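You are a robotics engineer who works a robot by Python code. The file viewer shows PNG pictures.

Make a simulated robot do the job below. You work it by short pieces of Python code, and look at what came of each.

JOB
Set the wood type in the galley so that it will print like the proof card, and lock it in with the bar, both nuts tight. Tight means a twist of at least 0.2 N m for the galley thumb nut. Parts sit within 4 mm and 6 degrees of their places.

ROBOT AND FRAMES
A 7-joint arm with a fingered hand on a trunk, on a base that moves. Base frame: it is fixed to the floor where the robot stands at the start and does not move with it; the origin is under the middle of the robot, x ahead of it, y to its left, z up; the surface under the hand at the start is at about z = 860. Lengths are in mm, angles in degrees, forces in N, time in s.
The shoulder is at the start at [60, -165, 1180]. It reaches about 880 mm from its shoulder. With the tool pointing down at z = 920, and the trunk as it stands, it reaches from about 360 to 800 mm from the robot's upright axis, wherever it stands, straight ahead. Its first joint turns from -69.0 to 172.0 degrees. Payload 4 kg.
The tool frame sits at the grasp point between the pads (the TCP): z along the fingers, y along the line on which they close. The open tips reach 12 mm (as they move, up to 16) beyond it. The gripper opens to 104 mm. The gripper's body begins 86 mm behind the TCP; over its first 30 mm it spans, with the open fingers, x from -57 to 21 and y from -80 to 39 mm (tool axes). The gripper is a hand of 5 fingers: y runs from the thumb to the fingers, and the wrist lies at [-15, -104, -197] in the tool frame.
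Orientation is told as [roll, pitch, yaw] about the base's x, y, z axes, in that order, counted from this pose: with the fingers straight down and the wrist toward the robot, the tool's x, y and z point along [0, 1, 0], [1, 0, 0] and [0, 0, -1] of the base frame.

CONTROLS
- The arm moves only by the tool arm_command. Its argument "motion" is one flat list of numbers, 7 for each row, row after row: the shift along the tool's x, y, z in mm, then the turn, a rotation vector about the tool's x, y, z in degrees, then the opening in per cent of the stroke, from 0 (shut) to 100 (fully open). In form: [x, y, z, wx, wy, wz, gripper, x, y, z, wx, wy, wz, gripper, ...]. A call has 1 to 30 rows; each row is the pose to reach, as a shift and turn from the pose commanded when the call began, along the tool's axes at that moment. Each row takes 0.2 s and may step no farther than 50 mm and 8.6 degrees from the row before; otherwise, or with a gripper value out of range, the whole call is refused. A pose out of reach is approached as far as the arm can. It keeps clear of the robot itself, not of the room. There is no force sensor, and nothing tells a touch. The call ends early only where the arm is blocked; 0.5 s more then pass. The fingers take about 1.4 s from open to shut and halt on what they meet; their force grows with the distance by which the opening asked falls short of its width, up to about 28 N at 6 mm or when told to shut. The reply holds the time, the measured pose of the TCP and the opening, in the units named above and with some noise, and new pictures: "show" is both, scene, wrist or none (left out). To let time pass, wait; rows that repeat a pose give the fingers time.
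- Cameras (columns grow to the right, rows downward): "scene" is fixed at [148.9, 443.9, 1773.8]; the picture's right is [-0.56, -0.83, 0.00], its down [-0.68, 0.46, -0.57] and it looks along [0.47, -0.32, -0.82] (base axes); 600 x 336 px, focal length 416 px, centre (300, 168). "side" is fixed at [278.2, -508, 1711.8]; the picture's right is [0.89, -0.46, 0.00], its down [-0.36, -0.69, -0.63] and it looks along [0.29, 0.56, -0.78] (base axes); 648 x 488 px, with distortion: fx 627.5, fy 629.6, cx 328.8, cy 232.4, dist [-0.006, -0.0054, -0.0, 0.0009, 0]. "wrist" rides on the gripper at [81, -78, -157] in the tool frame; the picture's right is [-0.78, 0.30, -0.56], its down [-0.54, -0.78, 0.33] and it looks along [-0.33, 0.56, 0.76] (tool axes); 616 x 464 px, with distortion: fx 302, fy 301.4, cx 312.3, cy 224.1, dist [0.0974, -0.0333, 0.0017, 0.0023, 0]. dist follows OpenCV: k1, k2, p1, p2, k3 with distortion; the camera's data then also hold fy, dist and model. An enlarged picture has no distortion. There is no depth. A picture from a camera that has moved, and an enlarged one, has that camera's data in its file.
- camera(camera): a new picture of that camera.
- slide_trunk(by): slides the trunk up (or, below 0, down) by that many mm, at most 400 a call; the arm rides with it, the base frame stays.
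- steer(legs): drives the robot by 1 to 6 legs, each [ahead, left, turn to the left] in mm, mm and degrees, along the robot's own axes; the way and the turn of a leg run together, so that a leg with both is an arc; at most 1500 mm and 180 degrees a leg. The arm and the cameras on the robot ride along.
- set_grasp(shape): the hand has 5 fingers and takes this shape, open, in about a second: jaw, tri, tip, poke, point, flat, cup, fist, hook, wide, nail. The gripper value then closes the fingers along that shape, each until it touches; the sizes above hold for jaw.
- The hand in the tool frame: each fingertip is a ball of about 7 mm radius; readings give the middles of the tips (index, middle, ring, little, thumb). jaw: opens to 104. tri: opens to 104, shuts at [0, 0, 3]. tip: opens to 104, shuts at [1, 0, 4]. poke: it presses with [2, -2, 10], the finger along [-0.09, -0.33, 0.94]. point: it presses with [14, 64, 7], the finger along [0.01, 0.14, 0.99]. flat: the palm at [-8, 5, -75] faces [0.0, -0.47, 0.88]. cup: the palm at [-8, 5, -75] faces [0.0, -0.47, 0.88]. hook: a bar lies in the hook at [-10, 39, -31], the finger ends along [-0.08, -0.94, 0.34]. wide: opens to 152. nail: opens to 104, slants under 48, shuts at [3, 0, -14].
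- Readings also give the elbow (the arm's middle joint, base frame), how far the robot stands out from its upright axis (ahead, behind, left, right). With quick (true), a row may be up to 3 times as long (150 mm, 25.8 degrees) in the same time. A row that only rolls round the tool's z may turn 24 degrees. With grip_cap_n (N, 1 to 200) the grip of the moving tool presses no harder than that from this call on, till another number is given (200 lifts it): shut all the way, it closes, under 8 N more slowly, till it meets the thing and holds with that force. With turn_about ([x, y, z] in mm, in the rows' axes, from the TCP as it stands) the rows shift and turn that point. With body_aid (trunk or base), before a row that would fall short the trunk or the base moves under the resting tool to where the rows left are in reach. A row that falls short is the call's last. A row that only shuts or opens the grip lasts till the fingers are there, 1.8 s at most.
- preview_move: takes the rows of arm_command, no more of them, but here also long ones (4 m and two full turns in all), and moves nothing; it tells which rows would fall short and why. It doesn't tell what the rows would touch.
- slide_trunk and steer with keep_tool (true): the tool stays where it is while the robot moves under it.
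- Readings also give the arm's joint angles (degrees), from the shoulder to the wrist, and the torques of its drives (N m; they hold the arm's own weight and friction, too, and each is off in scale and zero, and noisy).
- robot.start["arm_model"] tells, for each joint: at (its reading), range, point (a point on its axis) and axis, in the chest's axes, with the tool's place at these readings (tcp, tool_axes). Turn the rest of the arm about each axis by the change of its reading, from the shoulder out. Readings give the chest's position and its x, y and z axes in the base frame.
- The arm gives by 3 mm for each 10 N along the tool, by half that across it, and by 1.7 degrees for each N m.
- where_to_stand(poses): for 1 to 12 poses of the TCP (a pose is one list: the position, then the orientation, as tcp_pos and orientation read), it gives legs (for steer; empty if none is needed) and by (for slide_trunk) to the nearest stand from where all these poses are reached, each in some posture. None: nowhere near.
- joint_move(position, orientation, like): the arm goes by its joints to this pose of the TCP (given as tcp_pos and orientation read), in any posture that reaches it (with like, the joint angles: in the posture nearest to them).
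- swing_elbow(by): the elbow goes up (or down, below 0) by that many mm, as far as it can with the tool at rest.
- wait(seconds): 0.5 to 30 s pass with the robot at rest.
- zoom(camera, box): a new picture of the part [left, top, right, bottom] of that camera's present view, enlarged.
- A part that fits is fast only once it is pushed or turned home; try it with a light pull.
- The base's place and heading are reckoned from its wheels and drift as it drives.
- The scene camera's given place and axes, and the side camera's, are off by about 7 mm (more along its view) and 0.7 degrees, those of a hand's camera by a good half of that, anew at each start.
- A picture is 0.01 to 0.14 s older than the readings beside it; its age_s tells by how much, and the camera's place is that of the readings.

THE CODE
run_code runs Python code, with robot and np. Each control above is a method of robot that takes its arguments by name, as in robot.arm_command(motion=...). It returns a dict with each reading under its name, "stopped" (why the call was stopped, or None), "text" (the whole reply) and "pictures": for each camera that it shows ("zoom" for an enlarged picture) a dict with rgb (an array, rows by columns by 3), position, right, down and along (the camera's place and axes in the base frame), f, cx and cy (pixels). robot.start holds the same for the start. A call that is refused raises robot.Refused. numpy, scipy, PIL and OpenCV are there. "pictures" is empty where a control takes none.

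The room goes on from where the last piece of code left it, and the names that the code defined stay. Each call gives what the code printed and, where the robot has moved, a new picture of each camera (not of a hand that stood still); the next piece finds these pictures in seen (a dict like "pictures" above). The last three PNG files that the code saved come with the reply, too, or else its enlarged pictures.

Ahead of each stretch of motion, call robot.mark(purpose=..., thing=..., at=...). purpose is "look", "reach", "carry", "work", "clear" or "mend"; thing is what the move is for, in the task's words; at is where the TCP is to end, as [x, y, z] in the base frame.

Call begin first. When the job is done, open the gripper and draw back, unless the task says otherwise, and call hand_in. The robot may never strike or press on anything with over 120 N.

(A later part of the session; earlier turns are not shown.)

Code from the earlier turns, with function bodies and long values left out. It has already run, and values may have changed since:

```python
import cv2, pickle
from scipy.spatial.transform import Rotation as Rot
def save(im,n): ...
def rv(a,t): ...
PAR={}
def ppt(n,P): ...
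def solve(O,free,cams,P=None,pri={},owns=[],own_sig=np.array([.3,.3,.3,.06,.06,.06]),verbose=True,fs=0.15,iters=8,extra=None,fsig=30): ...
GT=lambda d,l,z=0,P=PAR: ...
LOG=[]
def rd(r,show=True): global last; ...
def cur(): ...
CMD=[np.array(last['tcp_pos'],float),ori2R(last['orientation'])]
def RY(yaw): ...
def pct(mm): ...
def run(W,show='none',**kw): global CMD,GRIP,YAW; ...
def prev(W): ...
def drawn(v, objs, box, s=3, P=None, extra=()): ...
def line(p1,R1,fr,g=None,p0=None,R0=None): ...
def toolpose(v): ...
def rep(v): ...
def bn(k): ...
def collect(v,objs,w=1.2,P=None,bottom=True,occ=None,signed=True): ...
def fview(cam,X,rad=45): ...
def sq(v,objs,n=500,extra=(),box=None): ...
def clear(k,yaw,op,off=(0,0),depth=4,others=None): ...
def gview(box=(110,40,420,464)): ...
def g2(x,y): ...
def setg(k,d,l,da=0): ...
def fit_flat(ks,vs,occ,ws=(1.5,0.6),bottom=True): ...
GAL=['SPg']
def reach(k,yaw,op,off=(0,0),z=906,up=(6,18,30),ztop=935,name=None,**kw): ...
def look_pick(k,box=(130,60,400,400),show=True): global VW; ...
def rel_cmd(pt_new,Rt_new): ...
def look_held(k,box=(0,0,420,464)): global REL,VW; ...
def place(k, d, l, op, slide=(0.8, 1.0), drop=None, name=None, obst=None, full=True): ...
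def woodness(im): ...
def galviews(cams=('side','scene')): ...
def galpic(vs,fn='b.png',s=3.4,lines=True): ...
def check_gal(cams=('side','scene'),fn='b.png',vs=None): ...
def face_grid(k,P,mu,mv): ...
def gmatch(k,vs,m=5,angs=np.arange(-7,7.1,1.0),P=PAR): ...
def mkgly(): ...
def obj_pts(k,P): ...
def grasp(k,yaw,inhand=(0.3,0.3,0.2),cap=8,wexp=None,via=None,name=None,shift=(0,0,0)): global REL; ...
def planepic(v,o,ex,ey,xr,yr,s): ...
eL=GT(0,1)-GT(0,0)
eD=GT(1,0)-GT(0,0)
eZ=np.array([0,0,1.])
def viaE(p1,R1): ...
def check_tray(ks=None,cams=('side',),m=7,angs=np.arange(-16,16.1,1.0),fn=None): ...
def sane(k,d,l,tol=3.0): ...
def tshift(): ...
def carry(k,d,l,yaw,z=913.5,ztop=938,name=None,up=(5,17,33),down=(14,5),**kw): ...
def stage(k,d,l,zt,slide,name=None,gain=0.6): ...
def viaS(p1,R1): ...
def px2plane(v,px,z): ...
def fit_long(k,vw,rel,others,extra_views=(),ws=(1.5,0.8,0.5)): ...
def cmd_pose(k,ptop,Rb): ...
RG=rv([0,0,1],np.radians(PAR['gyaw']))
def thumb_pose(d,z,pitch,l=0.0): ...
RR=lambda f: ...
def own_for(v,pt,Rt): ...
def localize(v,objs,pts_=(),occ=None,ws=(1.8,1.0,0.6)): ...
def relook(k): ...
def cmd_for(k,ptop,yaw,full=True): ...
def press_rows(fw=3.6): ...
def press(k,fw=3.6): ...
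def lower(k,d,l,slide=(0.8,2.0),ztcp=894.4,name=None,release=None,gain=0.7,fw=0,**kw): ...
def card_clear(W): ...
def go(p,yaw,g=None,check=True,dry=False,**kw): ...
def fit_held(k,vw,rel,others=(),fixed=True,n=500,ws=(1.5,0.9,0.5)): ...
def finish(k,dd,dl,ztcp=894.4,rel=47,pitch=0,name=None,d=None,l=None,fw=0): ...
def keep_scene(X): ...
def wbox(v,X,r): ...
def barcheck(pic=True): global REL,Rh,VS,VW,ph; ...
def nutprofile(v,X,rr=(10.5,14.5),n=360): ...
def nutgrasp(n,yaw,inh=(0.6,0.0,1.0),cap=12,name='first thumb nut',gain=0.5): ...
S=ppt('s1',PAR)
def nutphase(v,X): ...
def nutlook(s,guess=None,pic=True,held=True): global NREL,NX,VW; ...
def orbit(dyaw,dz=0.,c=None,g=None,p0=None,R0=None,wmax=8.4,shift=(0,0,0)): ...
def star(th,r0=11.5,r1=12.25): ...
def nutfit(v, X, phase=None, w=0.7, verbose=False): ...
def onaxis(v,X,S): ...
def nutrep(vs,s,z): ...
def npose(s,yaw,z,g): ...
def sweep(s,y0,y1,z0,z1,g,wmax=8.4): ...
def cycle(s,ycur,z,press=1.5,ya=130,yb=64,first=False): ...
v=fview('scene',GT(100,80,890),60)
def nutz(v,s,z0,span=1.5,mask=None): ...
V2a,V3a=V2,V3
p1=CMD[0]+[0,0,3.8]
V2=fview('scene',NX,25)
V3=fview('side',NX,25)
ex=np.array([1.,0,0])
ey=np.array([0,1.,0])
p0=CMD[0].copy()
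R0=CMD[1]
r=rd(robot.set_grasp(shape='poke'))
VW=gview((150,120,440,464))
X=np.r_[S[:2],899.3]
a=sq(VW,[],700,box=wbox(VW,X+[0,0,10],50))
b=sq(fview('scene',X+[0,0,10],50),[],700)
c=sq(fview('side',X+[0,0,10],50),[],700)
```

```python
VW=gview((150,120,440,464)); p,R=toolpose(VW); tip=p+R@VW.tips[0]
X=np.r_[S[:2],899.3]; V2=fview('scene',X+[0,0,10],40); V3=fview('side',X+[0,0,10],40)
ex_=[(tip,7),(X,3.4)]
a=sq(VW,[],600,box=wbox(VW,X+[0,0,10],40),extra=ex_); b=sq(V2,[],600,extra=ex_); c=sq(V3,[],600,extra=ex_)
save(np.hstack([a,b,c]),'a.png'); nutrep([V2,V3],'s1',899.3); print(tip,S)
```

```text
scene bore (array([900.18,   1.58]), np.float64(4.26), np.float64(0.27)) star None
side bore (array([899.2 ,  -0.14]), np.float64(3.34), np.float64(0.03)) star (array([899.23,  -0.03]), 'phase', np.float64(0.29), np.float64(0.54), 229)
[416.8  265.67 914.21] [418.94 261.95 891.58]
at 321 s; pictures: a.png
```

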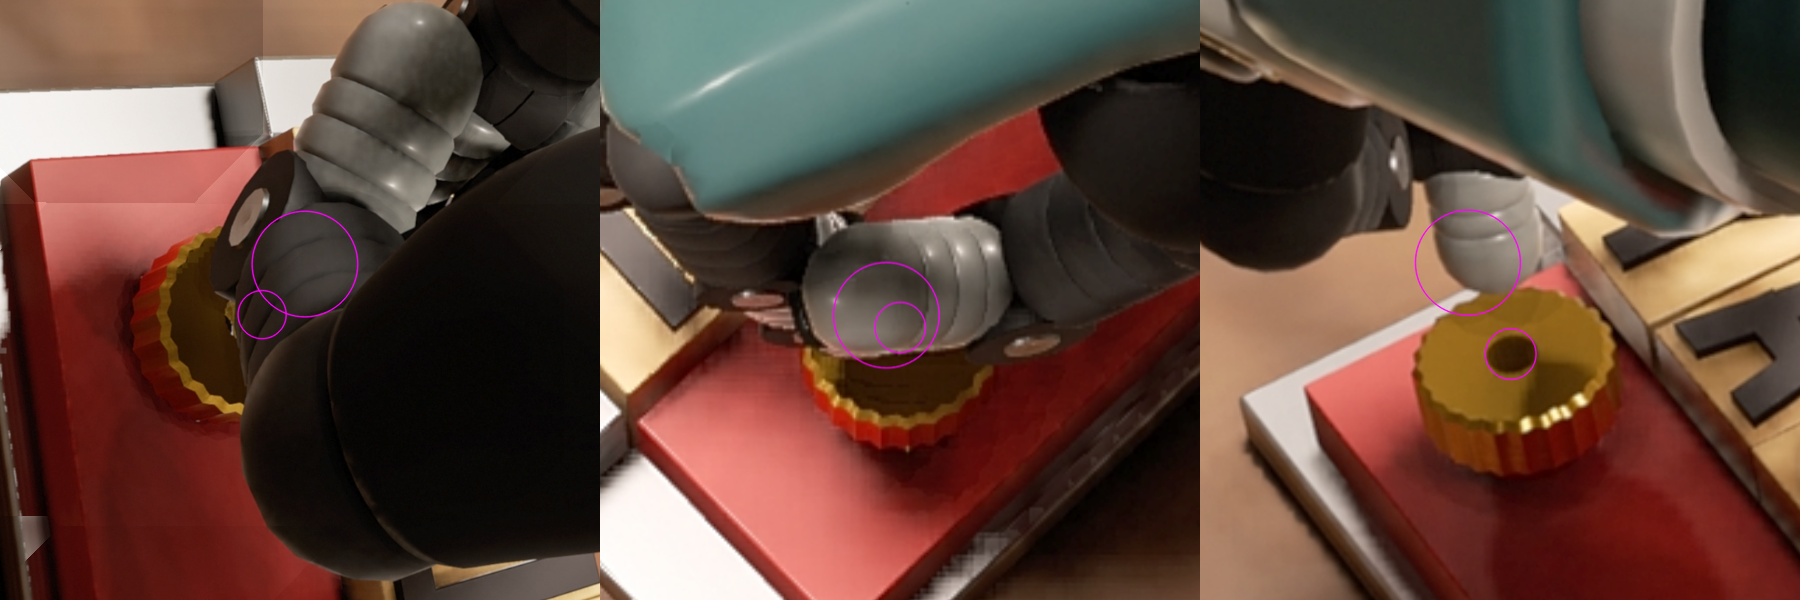

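```python
O=localize(VW,GAL+['G'],[],occ=GAL+['G']); rep(VW)
p,R=toolpose(VW); TIP=np.array([3.0,4.2,4.1]); print(p+R@TIP)
RP=RY(63.7)@rv(np.array([1.,0,0]),np.radians(-25))
E0=np.array([-2.5,0.5,2.3]); a0=np.radians(200.)
def ball2cmd(B,Rk): return np.array(B)-Rk@TIP-E0
B0=CMD[0]+CMD[1]@TIP+E0; B1=np.r_[S[:2]+8*np.array([np.cos(a0),np.sin(a0)]),899.2+7+3.5]
w=Rot.from_matrix(RP@CMD[1].T).as_rotvec(); W=[]
for f,fz in ((.22,.1),(.55,.35),(.85,.7),(1,1),(1,1)):
    Rk=Rot.from_rotvec(w*f).as_matrix()@CMD[1]; W.append((ball2cmd(B0+(B1-B0)*[f,f,fz],Rk),Rk,100))
print(prev(W))
```

```text
loc n 211 in 126 med 0.142 own [ 1.43 -0.94  2.88  0.42  0.5   0.15] sd [0.07 0.09 0.11 0.06 0.05 0.03]
tool [419.09 259.63 921.18] [ 0.84 -0.28 64.17] vs cmd [-3.13 -1.88  5.17] [0.62 0.64 0.47] vs reading [ 0.59 -0.57  2.28] [0.48 0.59 0.18]
[418.17 264.76 917.14]
every row is in reach
fingertips at the last pose, as now bent (base frame): [[411.0, 258.0, 909.0], [410.0, 230.0, 948.0], [421.0, 216.0, 955.0], [430.0, 208.0, 960.0], [394.0, 242.0, 947.0]]
at 321 s; pictures: scene, wrist, side
```

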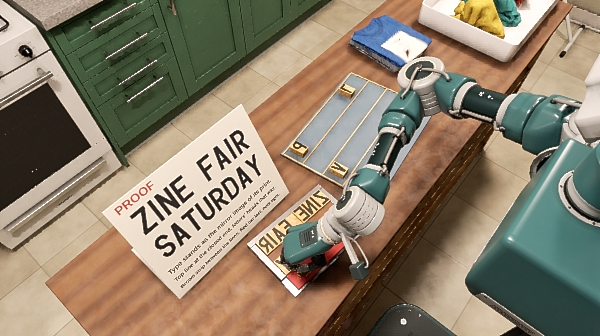

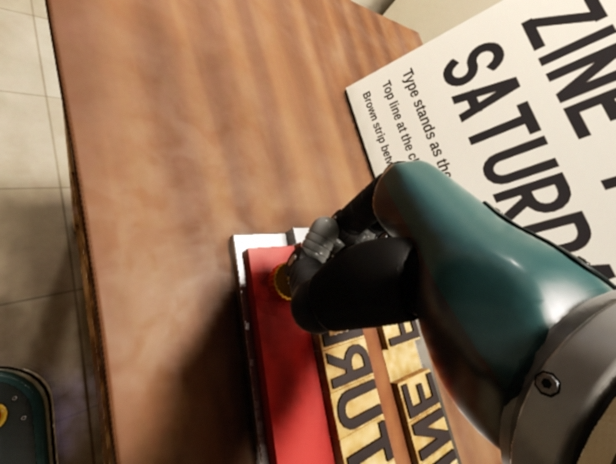

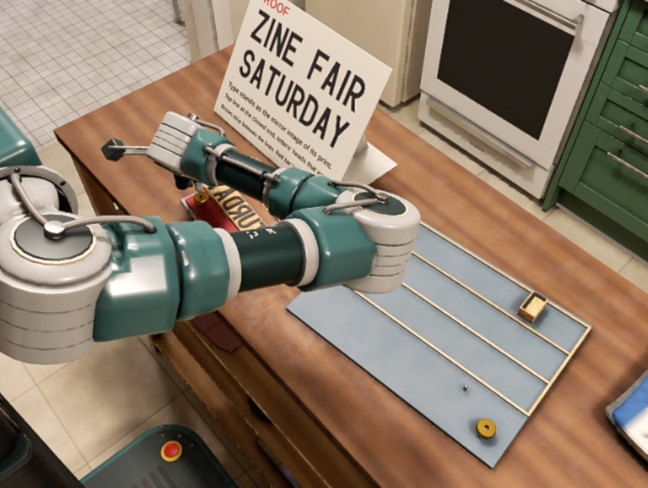

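```python
robot.mark(purpose='reach',thing='first thumb nut',at=[float(a) for a in W[-1][0]+E0])
r=run(W); print(r['joint torques'])
def tipshow(s,zn,fn='a.png',loc=True):
    global VW,V2,V3
    S=ppt(s,PAR); X=np.r_[S[:2],zn]; p,R=cur(); tip=p+R@np.array(last['fingertips'][0]); tc=CMD[0]+E0+CMD[1]@np.array(last['fingertips'][0])
    print('ball by reading',tip-X,'by cmd',tc-X)
    V2=fview('scene',X+[0,0,5],30); V3=fview('side',X+[0,0,5],30); ex_=[(tc,7),(X,3.4)]
    save(np.hstack([sq(V2,[],700,extra=ex_),sq(V3,[],700,extra=ex_)]),fn)
tipshow('s1',899.2)
```

```text
t 322.6 tcp [410.8, 252.2, 911.0] [0.3, -24.9, 63.7] err [-3.35 -0.22  1.66] [0.03 0.29 0.13] w 0.0 tips [2.5, 0.1, 2.4] [5.9, -3.4, -41.3] q [  53   26 -104  122  -13  -56   76] cz 1281.4
[7.27, 0.05, 4.41, 7.42, -0.82, 0.41, 0.21]
ball by reading [-9.9  -7.65  9.68] by cmd [-9.03 -6.93 10.31]
at 323 s; pictures: scene, wrist, side, a.png
```

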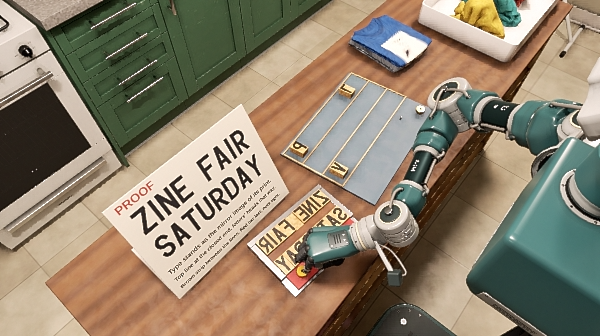

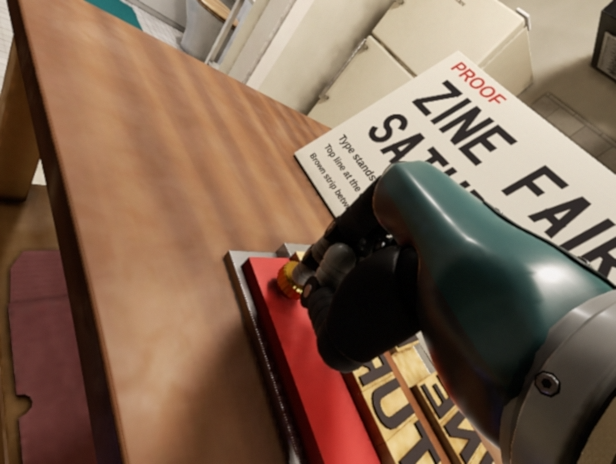

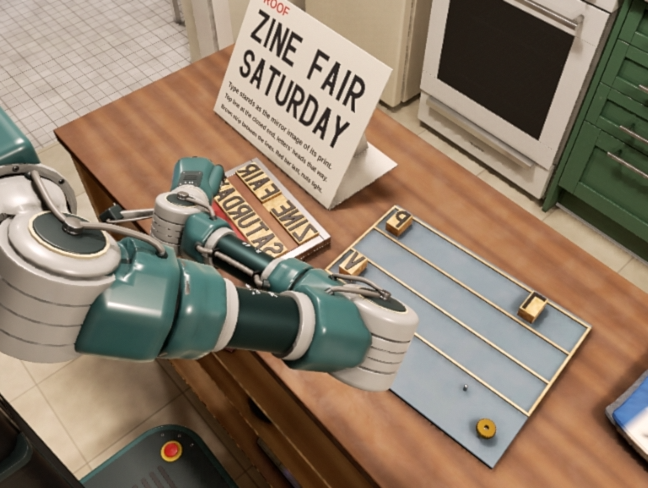

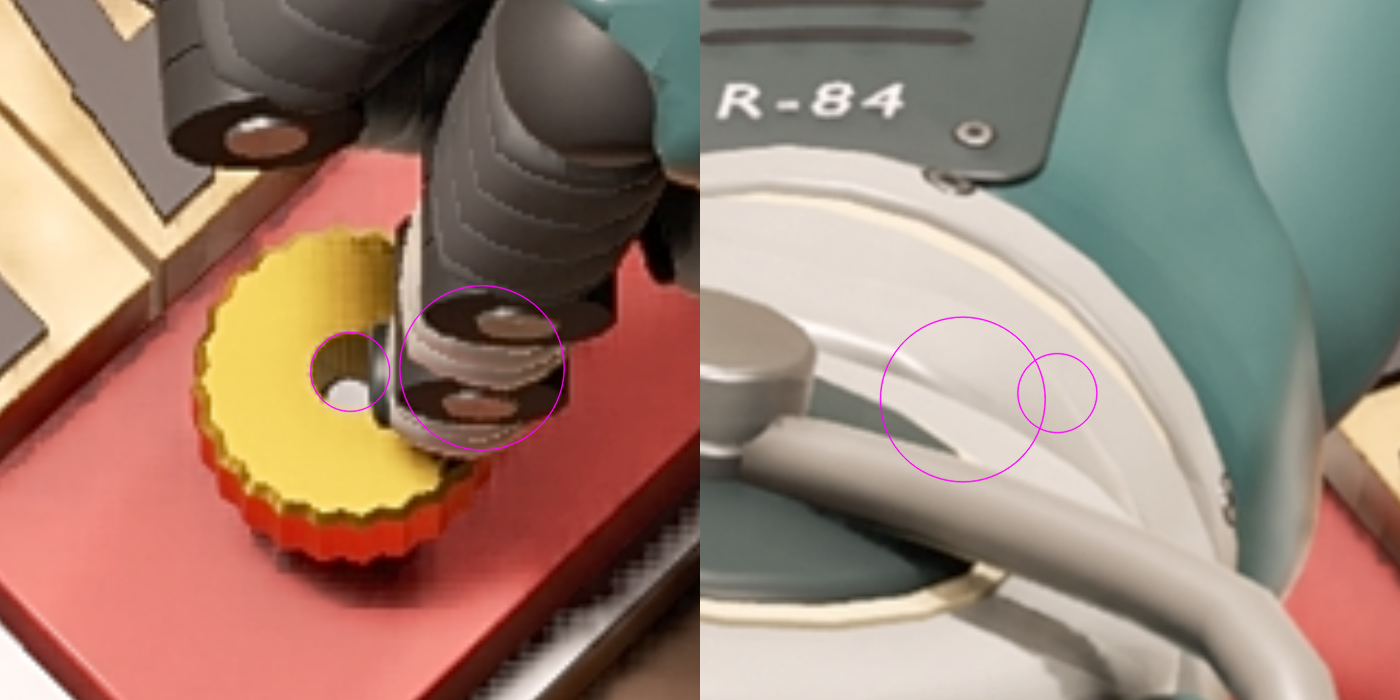

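```python
VW=gview((200,200,440,464)); TIP=np.array([2.5,0.1,2.4])
VW.own=own_for(VW,CMD[0]+E0,VW.Rt); p,R=toolpose(VW); tc=p+R@TIP; X=np.r_[S[:2],899.2]
th=np.radians(np.arange(0,360,15)); ring=[(X+12.2*np.array([np.cos(t),np.sin(t),0]),0.15) for t in th]
save(sq(VW,['BARg','G'],900,box=wbox(VW,X+[0,0,4],32),extra=[(tc,7),(X,3.4)]+ring),'a.png')
nutrep([V2],'s1',899.2)
```

```text
scene bore (array([899.17,  -0.23]), np.float64(3.5), np.float64(0.08)) star (array([899.05,   0.24]), 'phase', np.float64(14.33), np.float64(0.63), 189)
at 323 s; pictures: a.png
```

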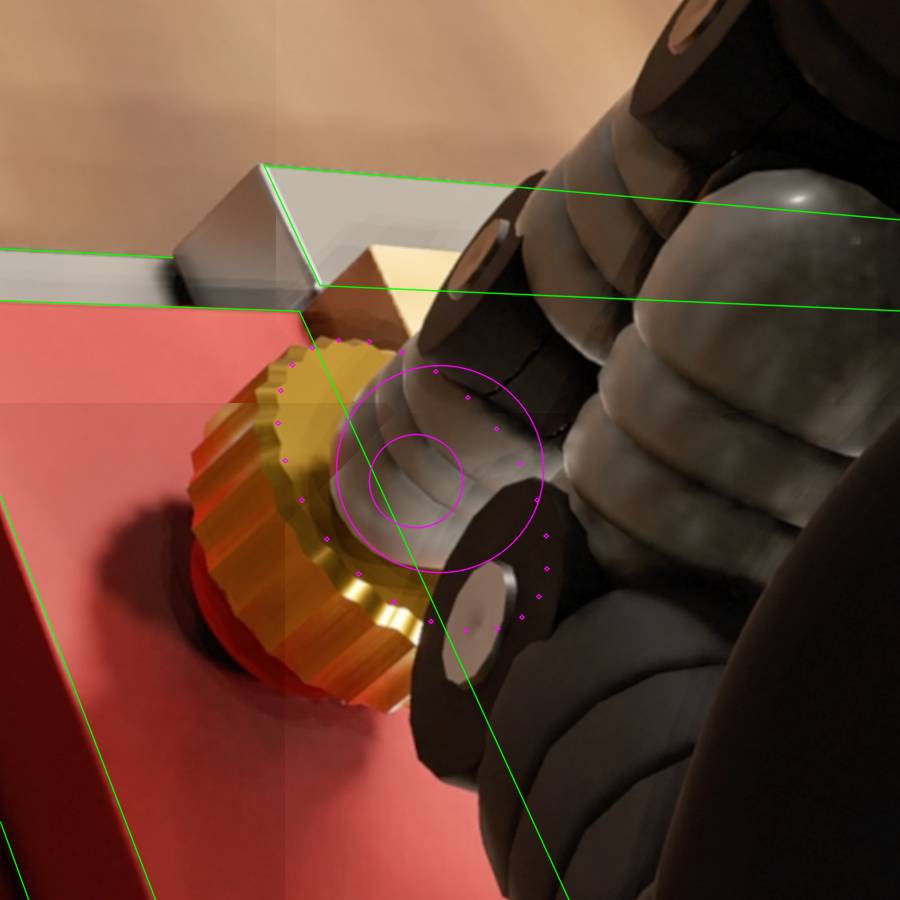

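```python
E0=np.array([-2.2,0.9,2.2])
def crank(s,a0,revs,zn,pre=3.5,r=8.5,feed=0.8,n=12,Rk=None):
    S=ppt(s,PAR); Rk=RP if Rk is None else Rk; W=[]
    for i in range(1,int(round(revs*n))+1):
        a=np.radians(a0-360*i/n); W.append((ball2cmd(np.r_[S[:2]+r*np.array([np.cos(a),np.sin(a)]),zn+7-pre-feed*i/n],Rk),Rk,100))
    return W,a0-360*int(round(revs*n))/n
def ballat(s,a,r,z,Rk=None):
    Rk=RP if Rk is None else Rk; S=ppt(s,PAR); a=np.radians(a); return (ball2cmd(np.r_[S[:2]+r*np.array([np.cos(a),np.sin(a)]),z],Rk),Rk,100)
W0=[ballat('s1',217,8.5,899.2+7+1.2),ballat('s1',214,8.3,899.2+7-1.8),ballat('s1',205,8.5,899.2+7-3.3)]
W,AC=crank('s1',205,2,899.2)
robot.mark(purpose='work',thing='first thumb nut',at=[float(a) for a in W[-1][0]+E0])
r=run(W0+W); print(r['joint torques'])
tipshow('s1',897.5); nutrep([V2],'s1',897.5)
```

```text
t 328.5 tcp [416.1, 254.3, 907.6] [-0.1, -25.2, 63.7] err [ 0.92 -1.06  6.57] [ 0.14 -0.17 -0.04] w 0.0 tips [2.5, 0.1, 2.4] [5.9, -3.4, -41.3] q [  52   26 -103  121  -14  -55   75] cz 1281.4
[4.46, -0.76, 0.67, 6.67, 0.67, 0.83, 0.2]
ball by reading [-4.58 -5.54  7.97] by cmd [-7.7  -3.59  3.6 ]
scene bore (array([899.55,   0.54]), np.float64(2.86), np.float64(0.14)) star (array([899.03,   0.26]), 'phase', np.float64(2.53), np.float64(0.6), 183)
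at 329 s; pictures: scene, wrist, side, a.png
```

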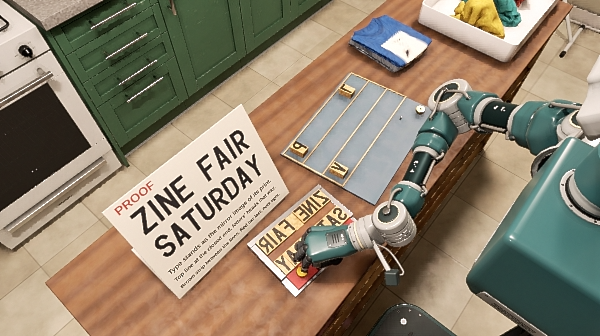

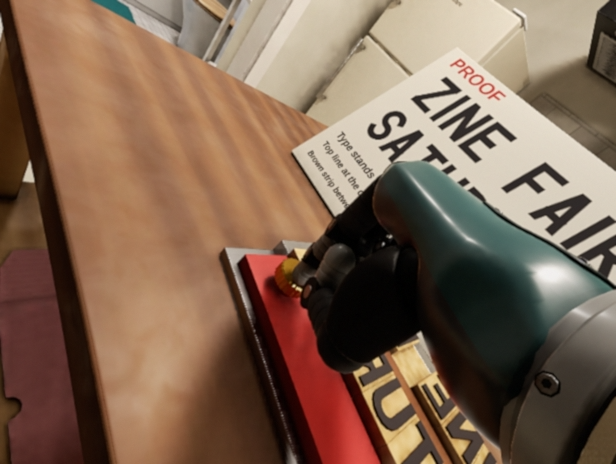

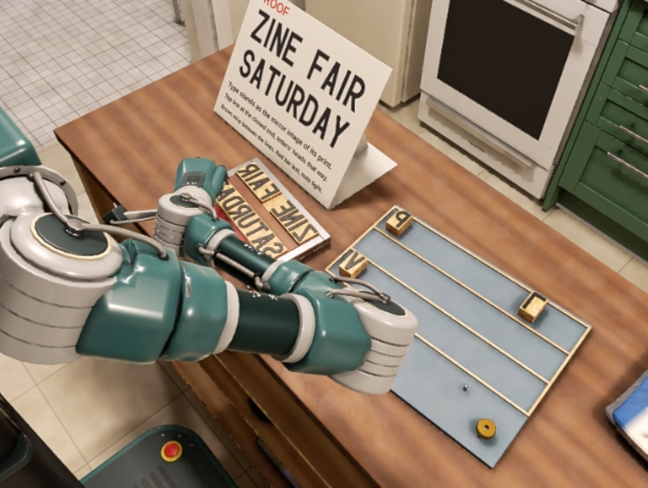

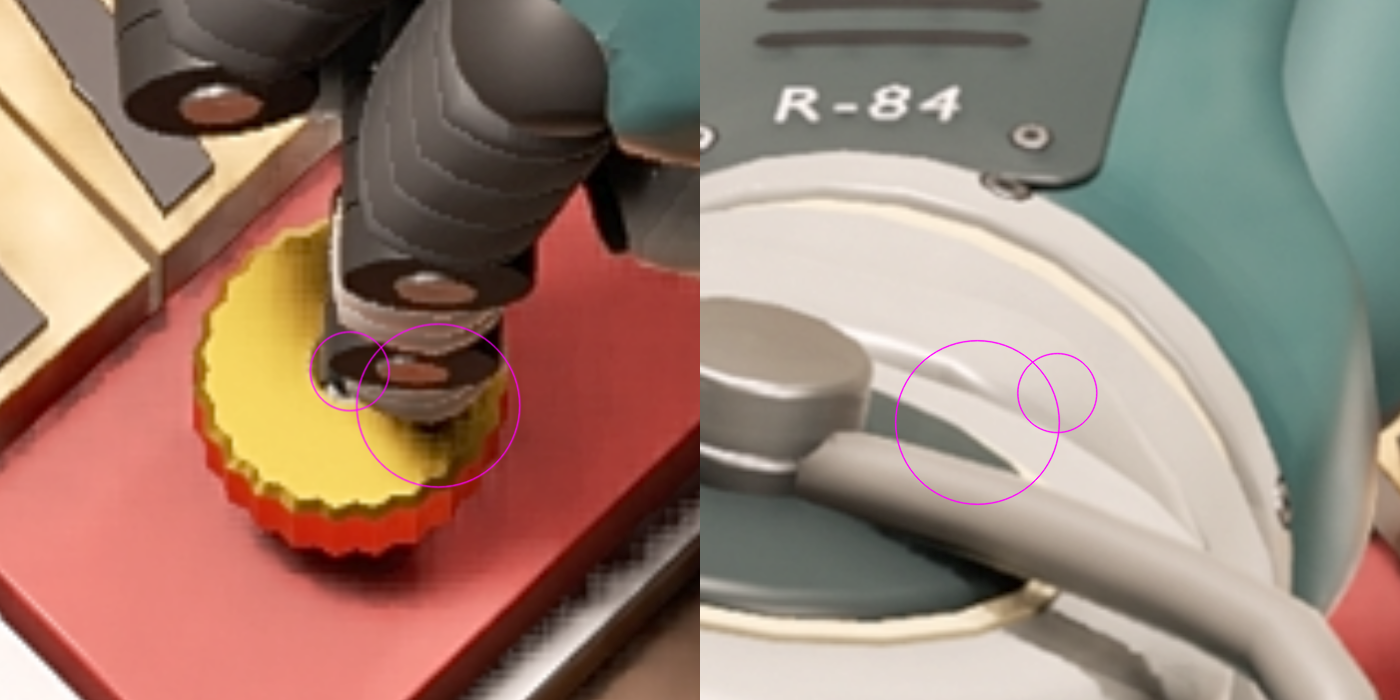

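```python
VW=gview((200,200,440,464)); O=localize(VW,['G','BARg','Ug','Tg','R1g'],[],occ=GAL+['G']); rep(VW)
p,R=toolpose(VW); tc=p+R@TIP; X=np.r_[S[:2],899.1]; print(tc-X)
th=np.radians(np.arange(0,360,15)); ring=lambda r,z:[(np.r_[S[:2]+r*np.array([np.cos(t),np.sin(t)]),z],0.12) for t in th]
a=sq(VW,[],800,box=wbox(VW,X+[0,0,-3],24),extra=ring(12.2,899.1)+ring(13,889.1)+ring(8,883.3)+ring(8,879.8)+[(tc,7)])
b=sq(VW,[],800,box=wbox(VW,X+[0,0,-3],24))
save(np.hstack([a,b]),'a.png')
v=fview('scene',X,18); Xp=np.array([637.9,-235.2,872]); v2=fview('side',Xp,18); v3=fview('scene',Xp,18);  v4=fview('scene',ppt('n2',PAR)-[0,0,6],22)
save(np.vstack([np.hstack([sq(v,[],500),sq(v2,[],500)]),np.hstack([sq(v3,[],500),sq(v4,[],500)])]),'b.png')
```

```text
loc n 79 in 47 med 0.094 own [-0.31  1.29 -2.35  0.18  0.22  0.  ] sd [0.16 0.12 0.12 0.08 0.12 0.1 ]
tool [416.02 256.07 904.74] [  0.29 -25.3   63.72] vs cmd [0.84 0.71 3.7 ] [0.39 0.11 0.15] vs reading [-0.08  1.77 -2.86] [0.25 0.27 0.19]
[-4.68 -3.77  3.52]
at 329 s; pictures: a.png, b.png
```

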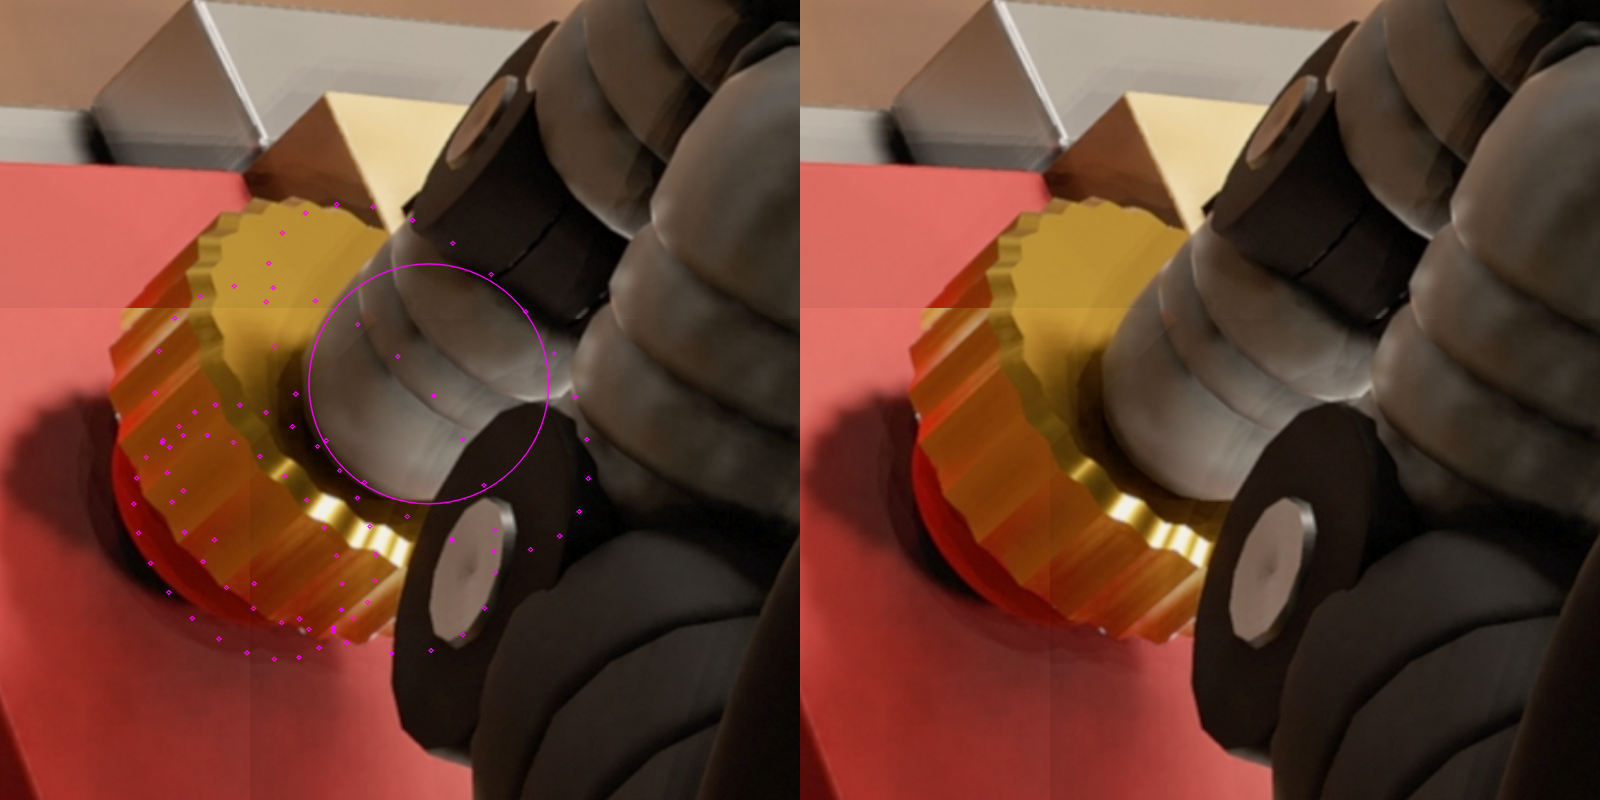

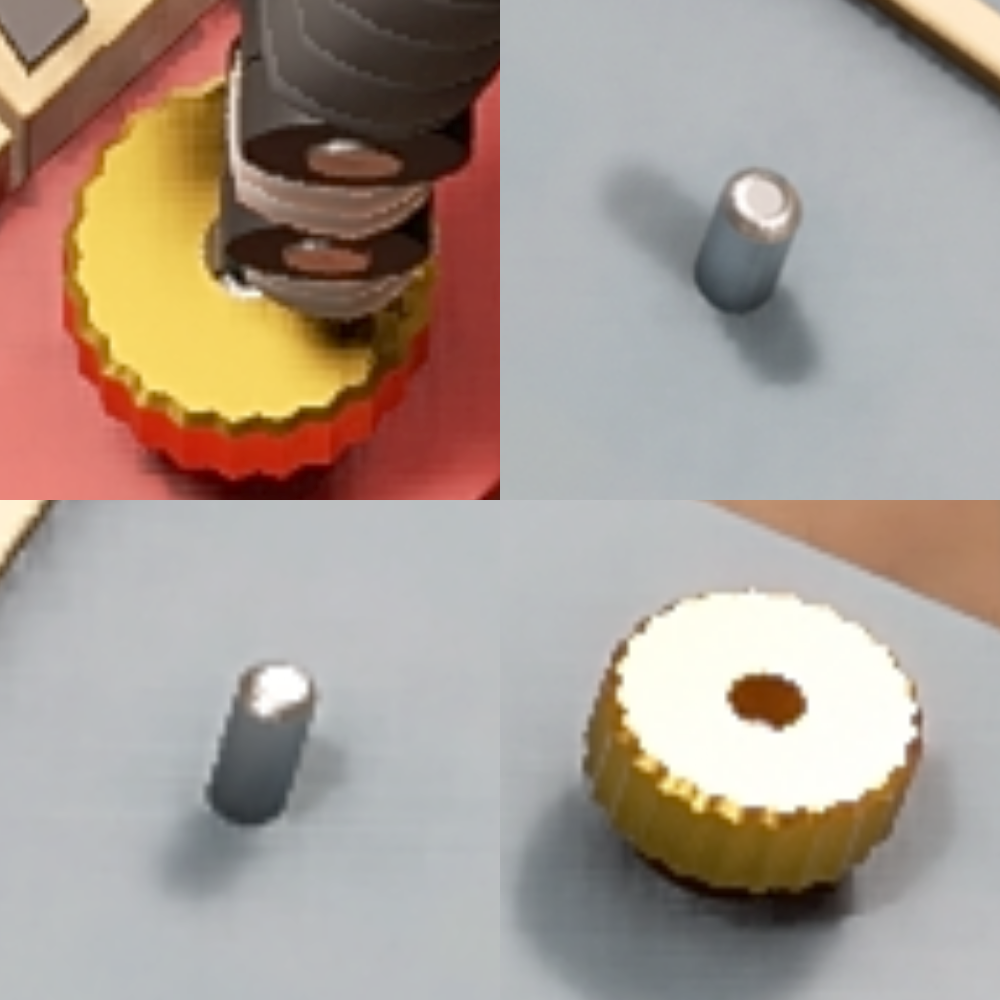

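```python
def rimrow(s,a,zn,r=17.8,nail=63.7,Rk=None):
    phi=abs((a-PAR['gyaw']+180)%360-180); b=np.clip((105-phi)/50,0,1); b=b*b*(3-2*b)
    z=(zn-2.5)*(1-b)+max(899.8,zn-2.5)*b
    h=max(z-zn,0); rr=13+np.sqrt(max(49-min(h,5.5)**2,0))-(20-r)
    dn=abs((a-nail-180+180)%360-180); rr+=2.3*np.clip((62-dn)/35,0,1)
    return ballat(s,a,rr,z,Rk)
def rimloop(s,a0,da,zn,rate=1.3,step=20,**kw):
    n=int(round(da/step)); return [rimrow(s,a0-step*i,max(zn-rate*step*i/360,895.7),**kw) for i in range(1,n+1)],a0-step*n
W0=[ballat('s1',222,7.5,907),ballat('s1',205,13,910),ballat('s1',188,22.5,908),ballat('s1',176,23,900),ballat('s1',165,20,896.8)]
W,AC=rimloop('s1',165,380,899.1)
robot.mark(purpose='work',thing='first thumb nut',at=[float(a) for a in W[-1][0]+E0])
r=run(W0+W); print(r['joint torques'])
tipshow('s1',898); nutrep([V2],'s1',898)
```

```text
t 333.8 tcp [404.2, 269.5, 897.3] [0.3, -24.9, 63.8] err [-4.11  0.34  2.14] [0.03 0.29 0.23] w 0.0 tips [2.5, 0.1, 2.4] [5.9, -3.4, -41.3] q [  51   22 -104  119  -14  -56   76] cz 1279.9
[7.93, 0.27, 4.69, 6.56, -0.91, 0.14, 0.16]
ball by reading [-16.51   9.64  -2.82] by cmd [-14.58  10.21  -2.77]
scene bore (array([898.09,   0.38]), np.float64(2.65), np.float64(0.27)) star (array([897.46,  -0.88]), 'phase', np.float64(10.15), np.float64(0.31), 54)
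at 334 s; pictures: scene, wrist, side, a.png
```

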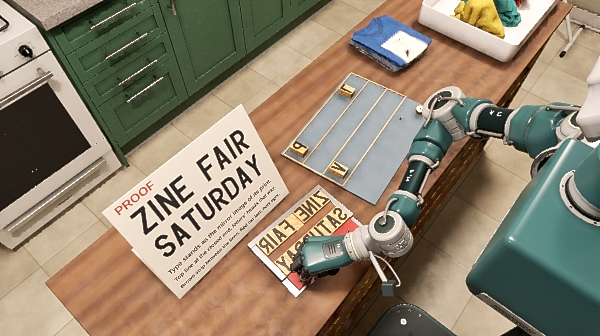

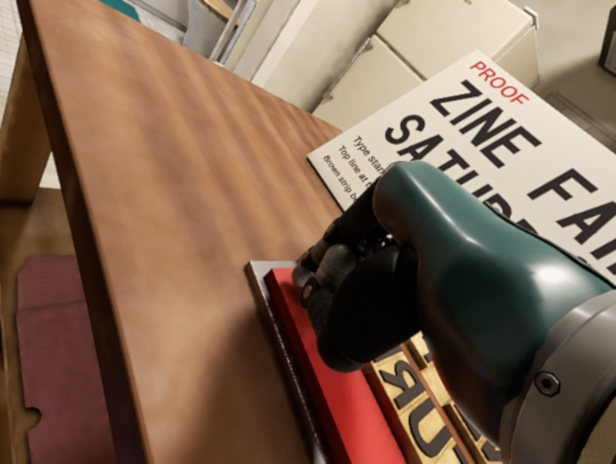

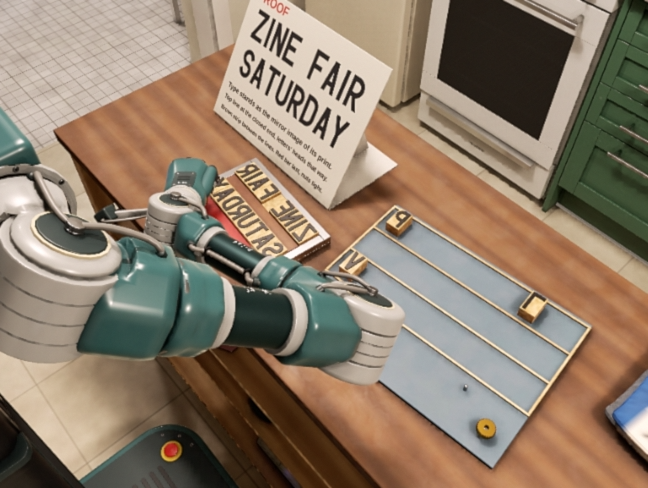

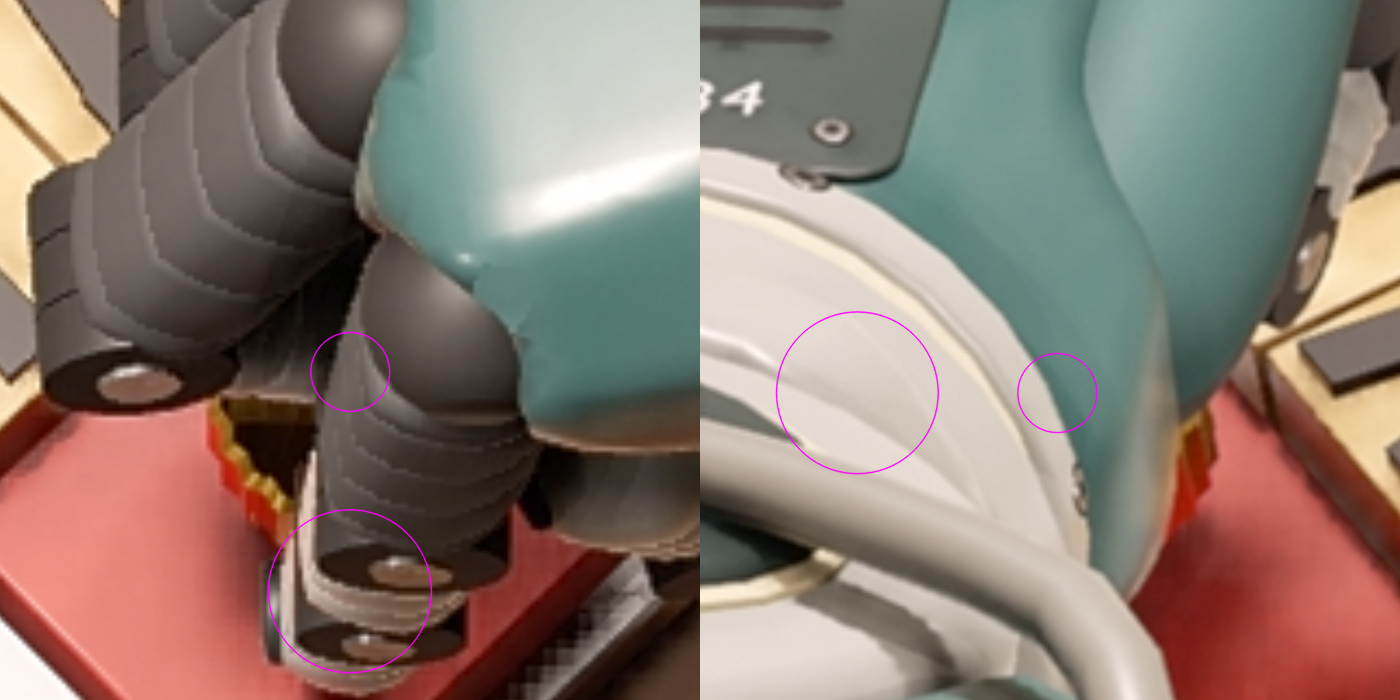

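```python
def starpic(v,s,z,ph=None,sc=16,half=19):
    S=ppt(s,PAR); im=planepic(v,np.r_[S[:2],z],ex,ey,(-half,half),(-half,half),sc).copy()
    for r_ in (11.5,12.25): cv2.circle(im,(int(half*sc*16),int(half*sc*16)),int(r_*sc*16),(0,255,255),1,cv2.LINE_AA,4)
    return im
save(np.vstack([np.hstack([starpic(v,'s1',z,sc=13) for z in (899.1,897.8,896.5)]) for v in (V2,V3)]),'a.png')
```

```text
at 334 s; pictures: a.png
```

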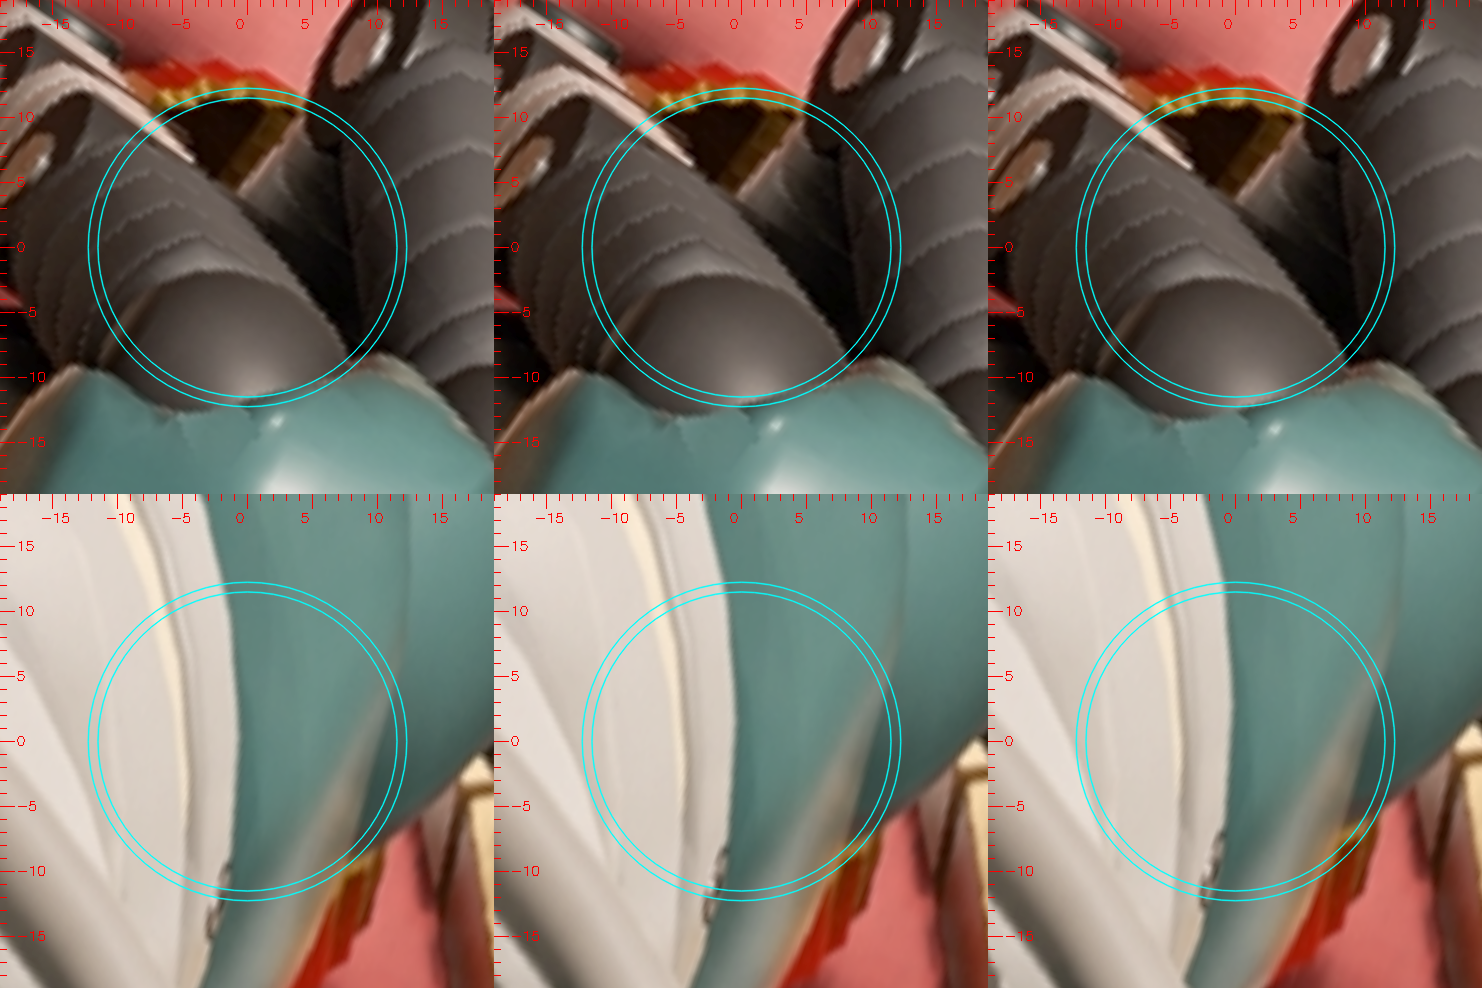

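```python
W,AC=rimloop('s1',AC,220,898.6,r=17.3)
robot.mark(purpose='work',thing='first thumb nut',at=[float(a) for a in W[-1][0]+E0])
r=run(W); print(r['joint torques'],AC)
tipshow('s1',898); nutrep([V2],'s1',898); nutrep([V2],'s1',899)
save(np.hstack([starpic(V2,'s1',z,sc=13) for z in (899.1,897.8,896.5)]),'b.png')
```

```text
t 336.4 tcp [424.6, 239.4, 898.5] [0.2, -24.9, 63.7] err [-3.12 -1.53  1.56] [-0.01  0.21  0.08] w 0.0 tips [1.6, 2.0, 2.7] [5.9, -3.4, -41.3] q [  51   29 -103  121  -15  -52   75] cz 1281.3
[7.04, -0.7, 4.05, 8.1, -0.59, 0.77, 0.18] -435
ball by reading [  5.53 -19.19  -1.1 ] by cmd [  6.46 -16.77  -0.46]
scene bore (array([896.76,  -1.09]), np.float64(3.35), np.float64(0.08)) star (array([897.37,  -1.17]), 'phase', np.float64(11.19), np.float64(0.55), 240)
scene bore (array([896.78,  -1.1 ]), np.float64(3.35), np.float64(0.05)) star (array([897.14,  -1.18]), 'phase', np.float64(9.86), np.float64(0.55), 240)
at 336 s; pictures: scene, wrist, side, a.png, b.png
```

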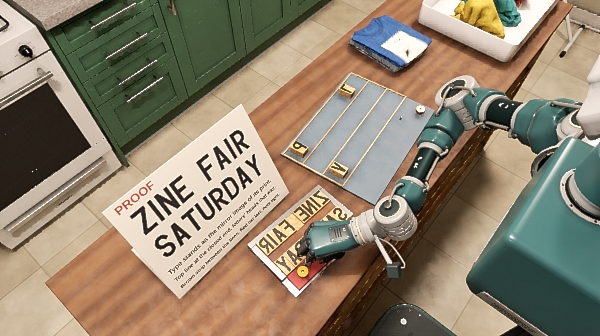

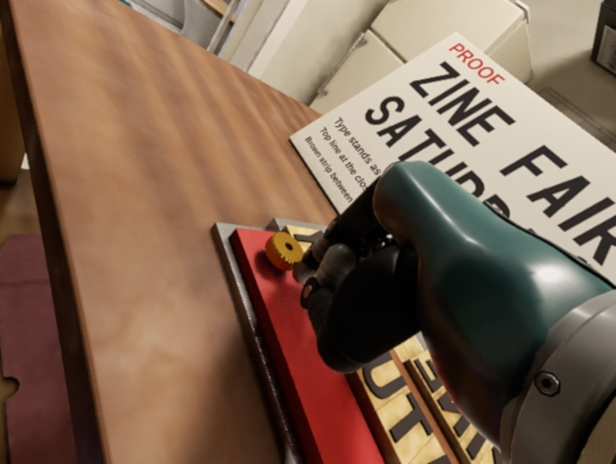

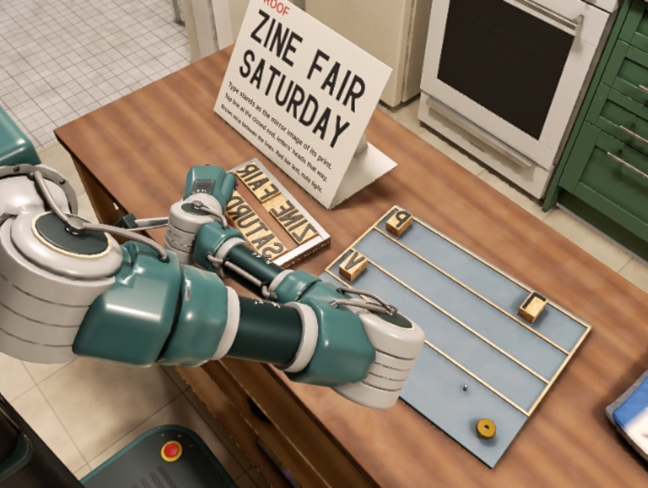

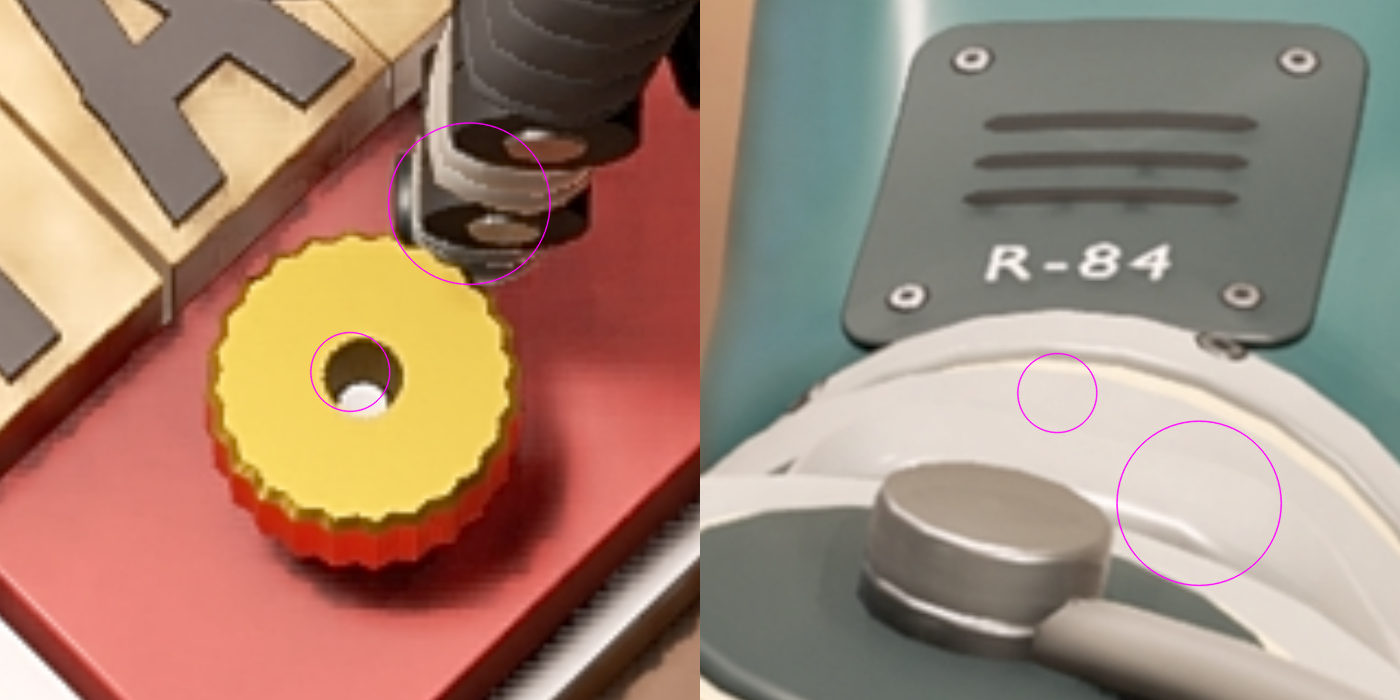

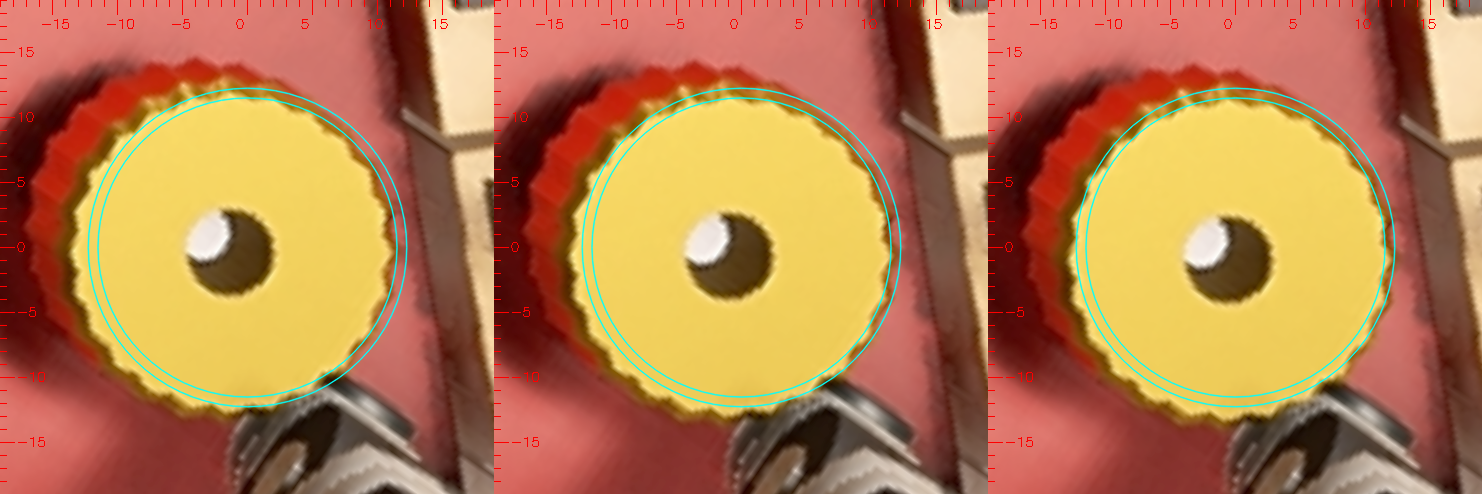

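```python
def refit_gal(vs=None,ws=(2.2,1.2,0.7,0.5),pic=None):
    global RG,eL,eD
    vs=vs or galviews()
    for w in ws:
        old=(PAR['gx'],PAR['gy'],PAR['gyaw']); O=[]
        for v in vs: O+=collect(v,['G'],w,occ=GAL+['G'])
        s=solve(O,['gx','gy','gyaw'],[],verbose=False)
        da=PAR['gyaw']-old[2]; c,sn=np.cos(np.radians(da)),np.sin(np.radians(da))
        for k in GAL:
            x,y=PAR[k+'.x']-old[0],PAR[k+'.y']-old[1]
            PAR[k+'.x'],PAR[k+'.y'],PAR[k+'.a']=PAR['gx']+c*x-sn*y,PAR['gy']+sn*x+c*y,PAR[k+'.a']+da
    Rz=rv(eZ,np.radians(PAR['gyaw'])); RG=Rz
    print('galley',round(PAR['gx'],2),round(PAR['gy'],2),round(PAR['gyaw'],2),'n',len(s['e']),'in',(np.abs(s['e'])<0.15).sum(),'sd',s['sd'],'s1',ppt('s1',PAR),'s2',ppt('s2',PAR))
    if pic: galpic(vs,pic)
    return vs
print(ppt('s1',PAR),ppt('s2',PAR))
vs=refit_gal(pic='b.png'); S=ppt('s1',PAR)
nutrep([V2],'s1',897.5)
VW=gview((180,200,440,464)); O=localize(VW,GAL+['G'],[],occ=GAL+['G']); rep(VW); nutrep([VW],'s1',897.5)
save(np.hstack([starpic(v,'s1',897.3,sc=16) for v in (V2,VW)]),'a.png')
```

```text
[418.94 261.95 891.58] [442.63 113.75 891.58]
galley 555.81 208.27 9.38 n 169 in 110 sd [0.03 0.03 0.02] s1 [417.59 261.48 891.58] s2 [442.06 113.41 891.58]
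scene bore (array([898.99,   0.07]), np.float64(3.35), np.float64(0.07)) star (array([899.16,  -0.1 ]), 'phase', np.float64(1.9), np.float64(0.58), 240)
loc n 159 in 108 med 0.098 own [ 1.69  1.1  -1.63 -0.07 -0.11 -0.33] sd [0.09 0.06 0.06 0.05 0.04 0.04]
tool [426.45 240.25 898.64] [  0.2  -24.78  63.58] vs cmd [-1.27 -0.68  1.7 ] [-0.12  0.27 -0.03] vs reading [1.85 0.85 0.14] [-0.11  0.06 -0.11]
wrist bore (array([898.9 ,   0.13]), np.float64(3.22), np.float64(0.07)) star (array([897.89,   1.4 ]), 'phase', np.float64(12.37), np.float64(0.27), 125)
at 336 s; pictures: b.png, a.png
```

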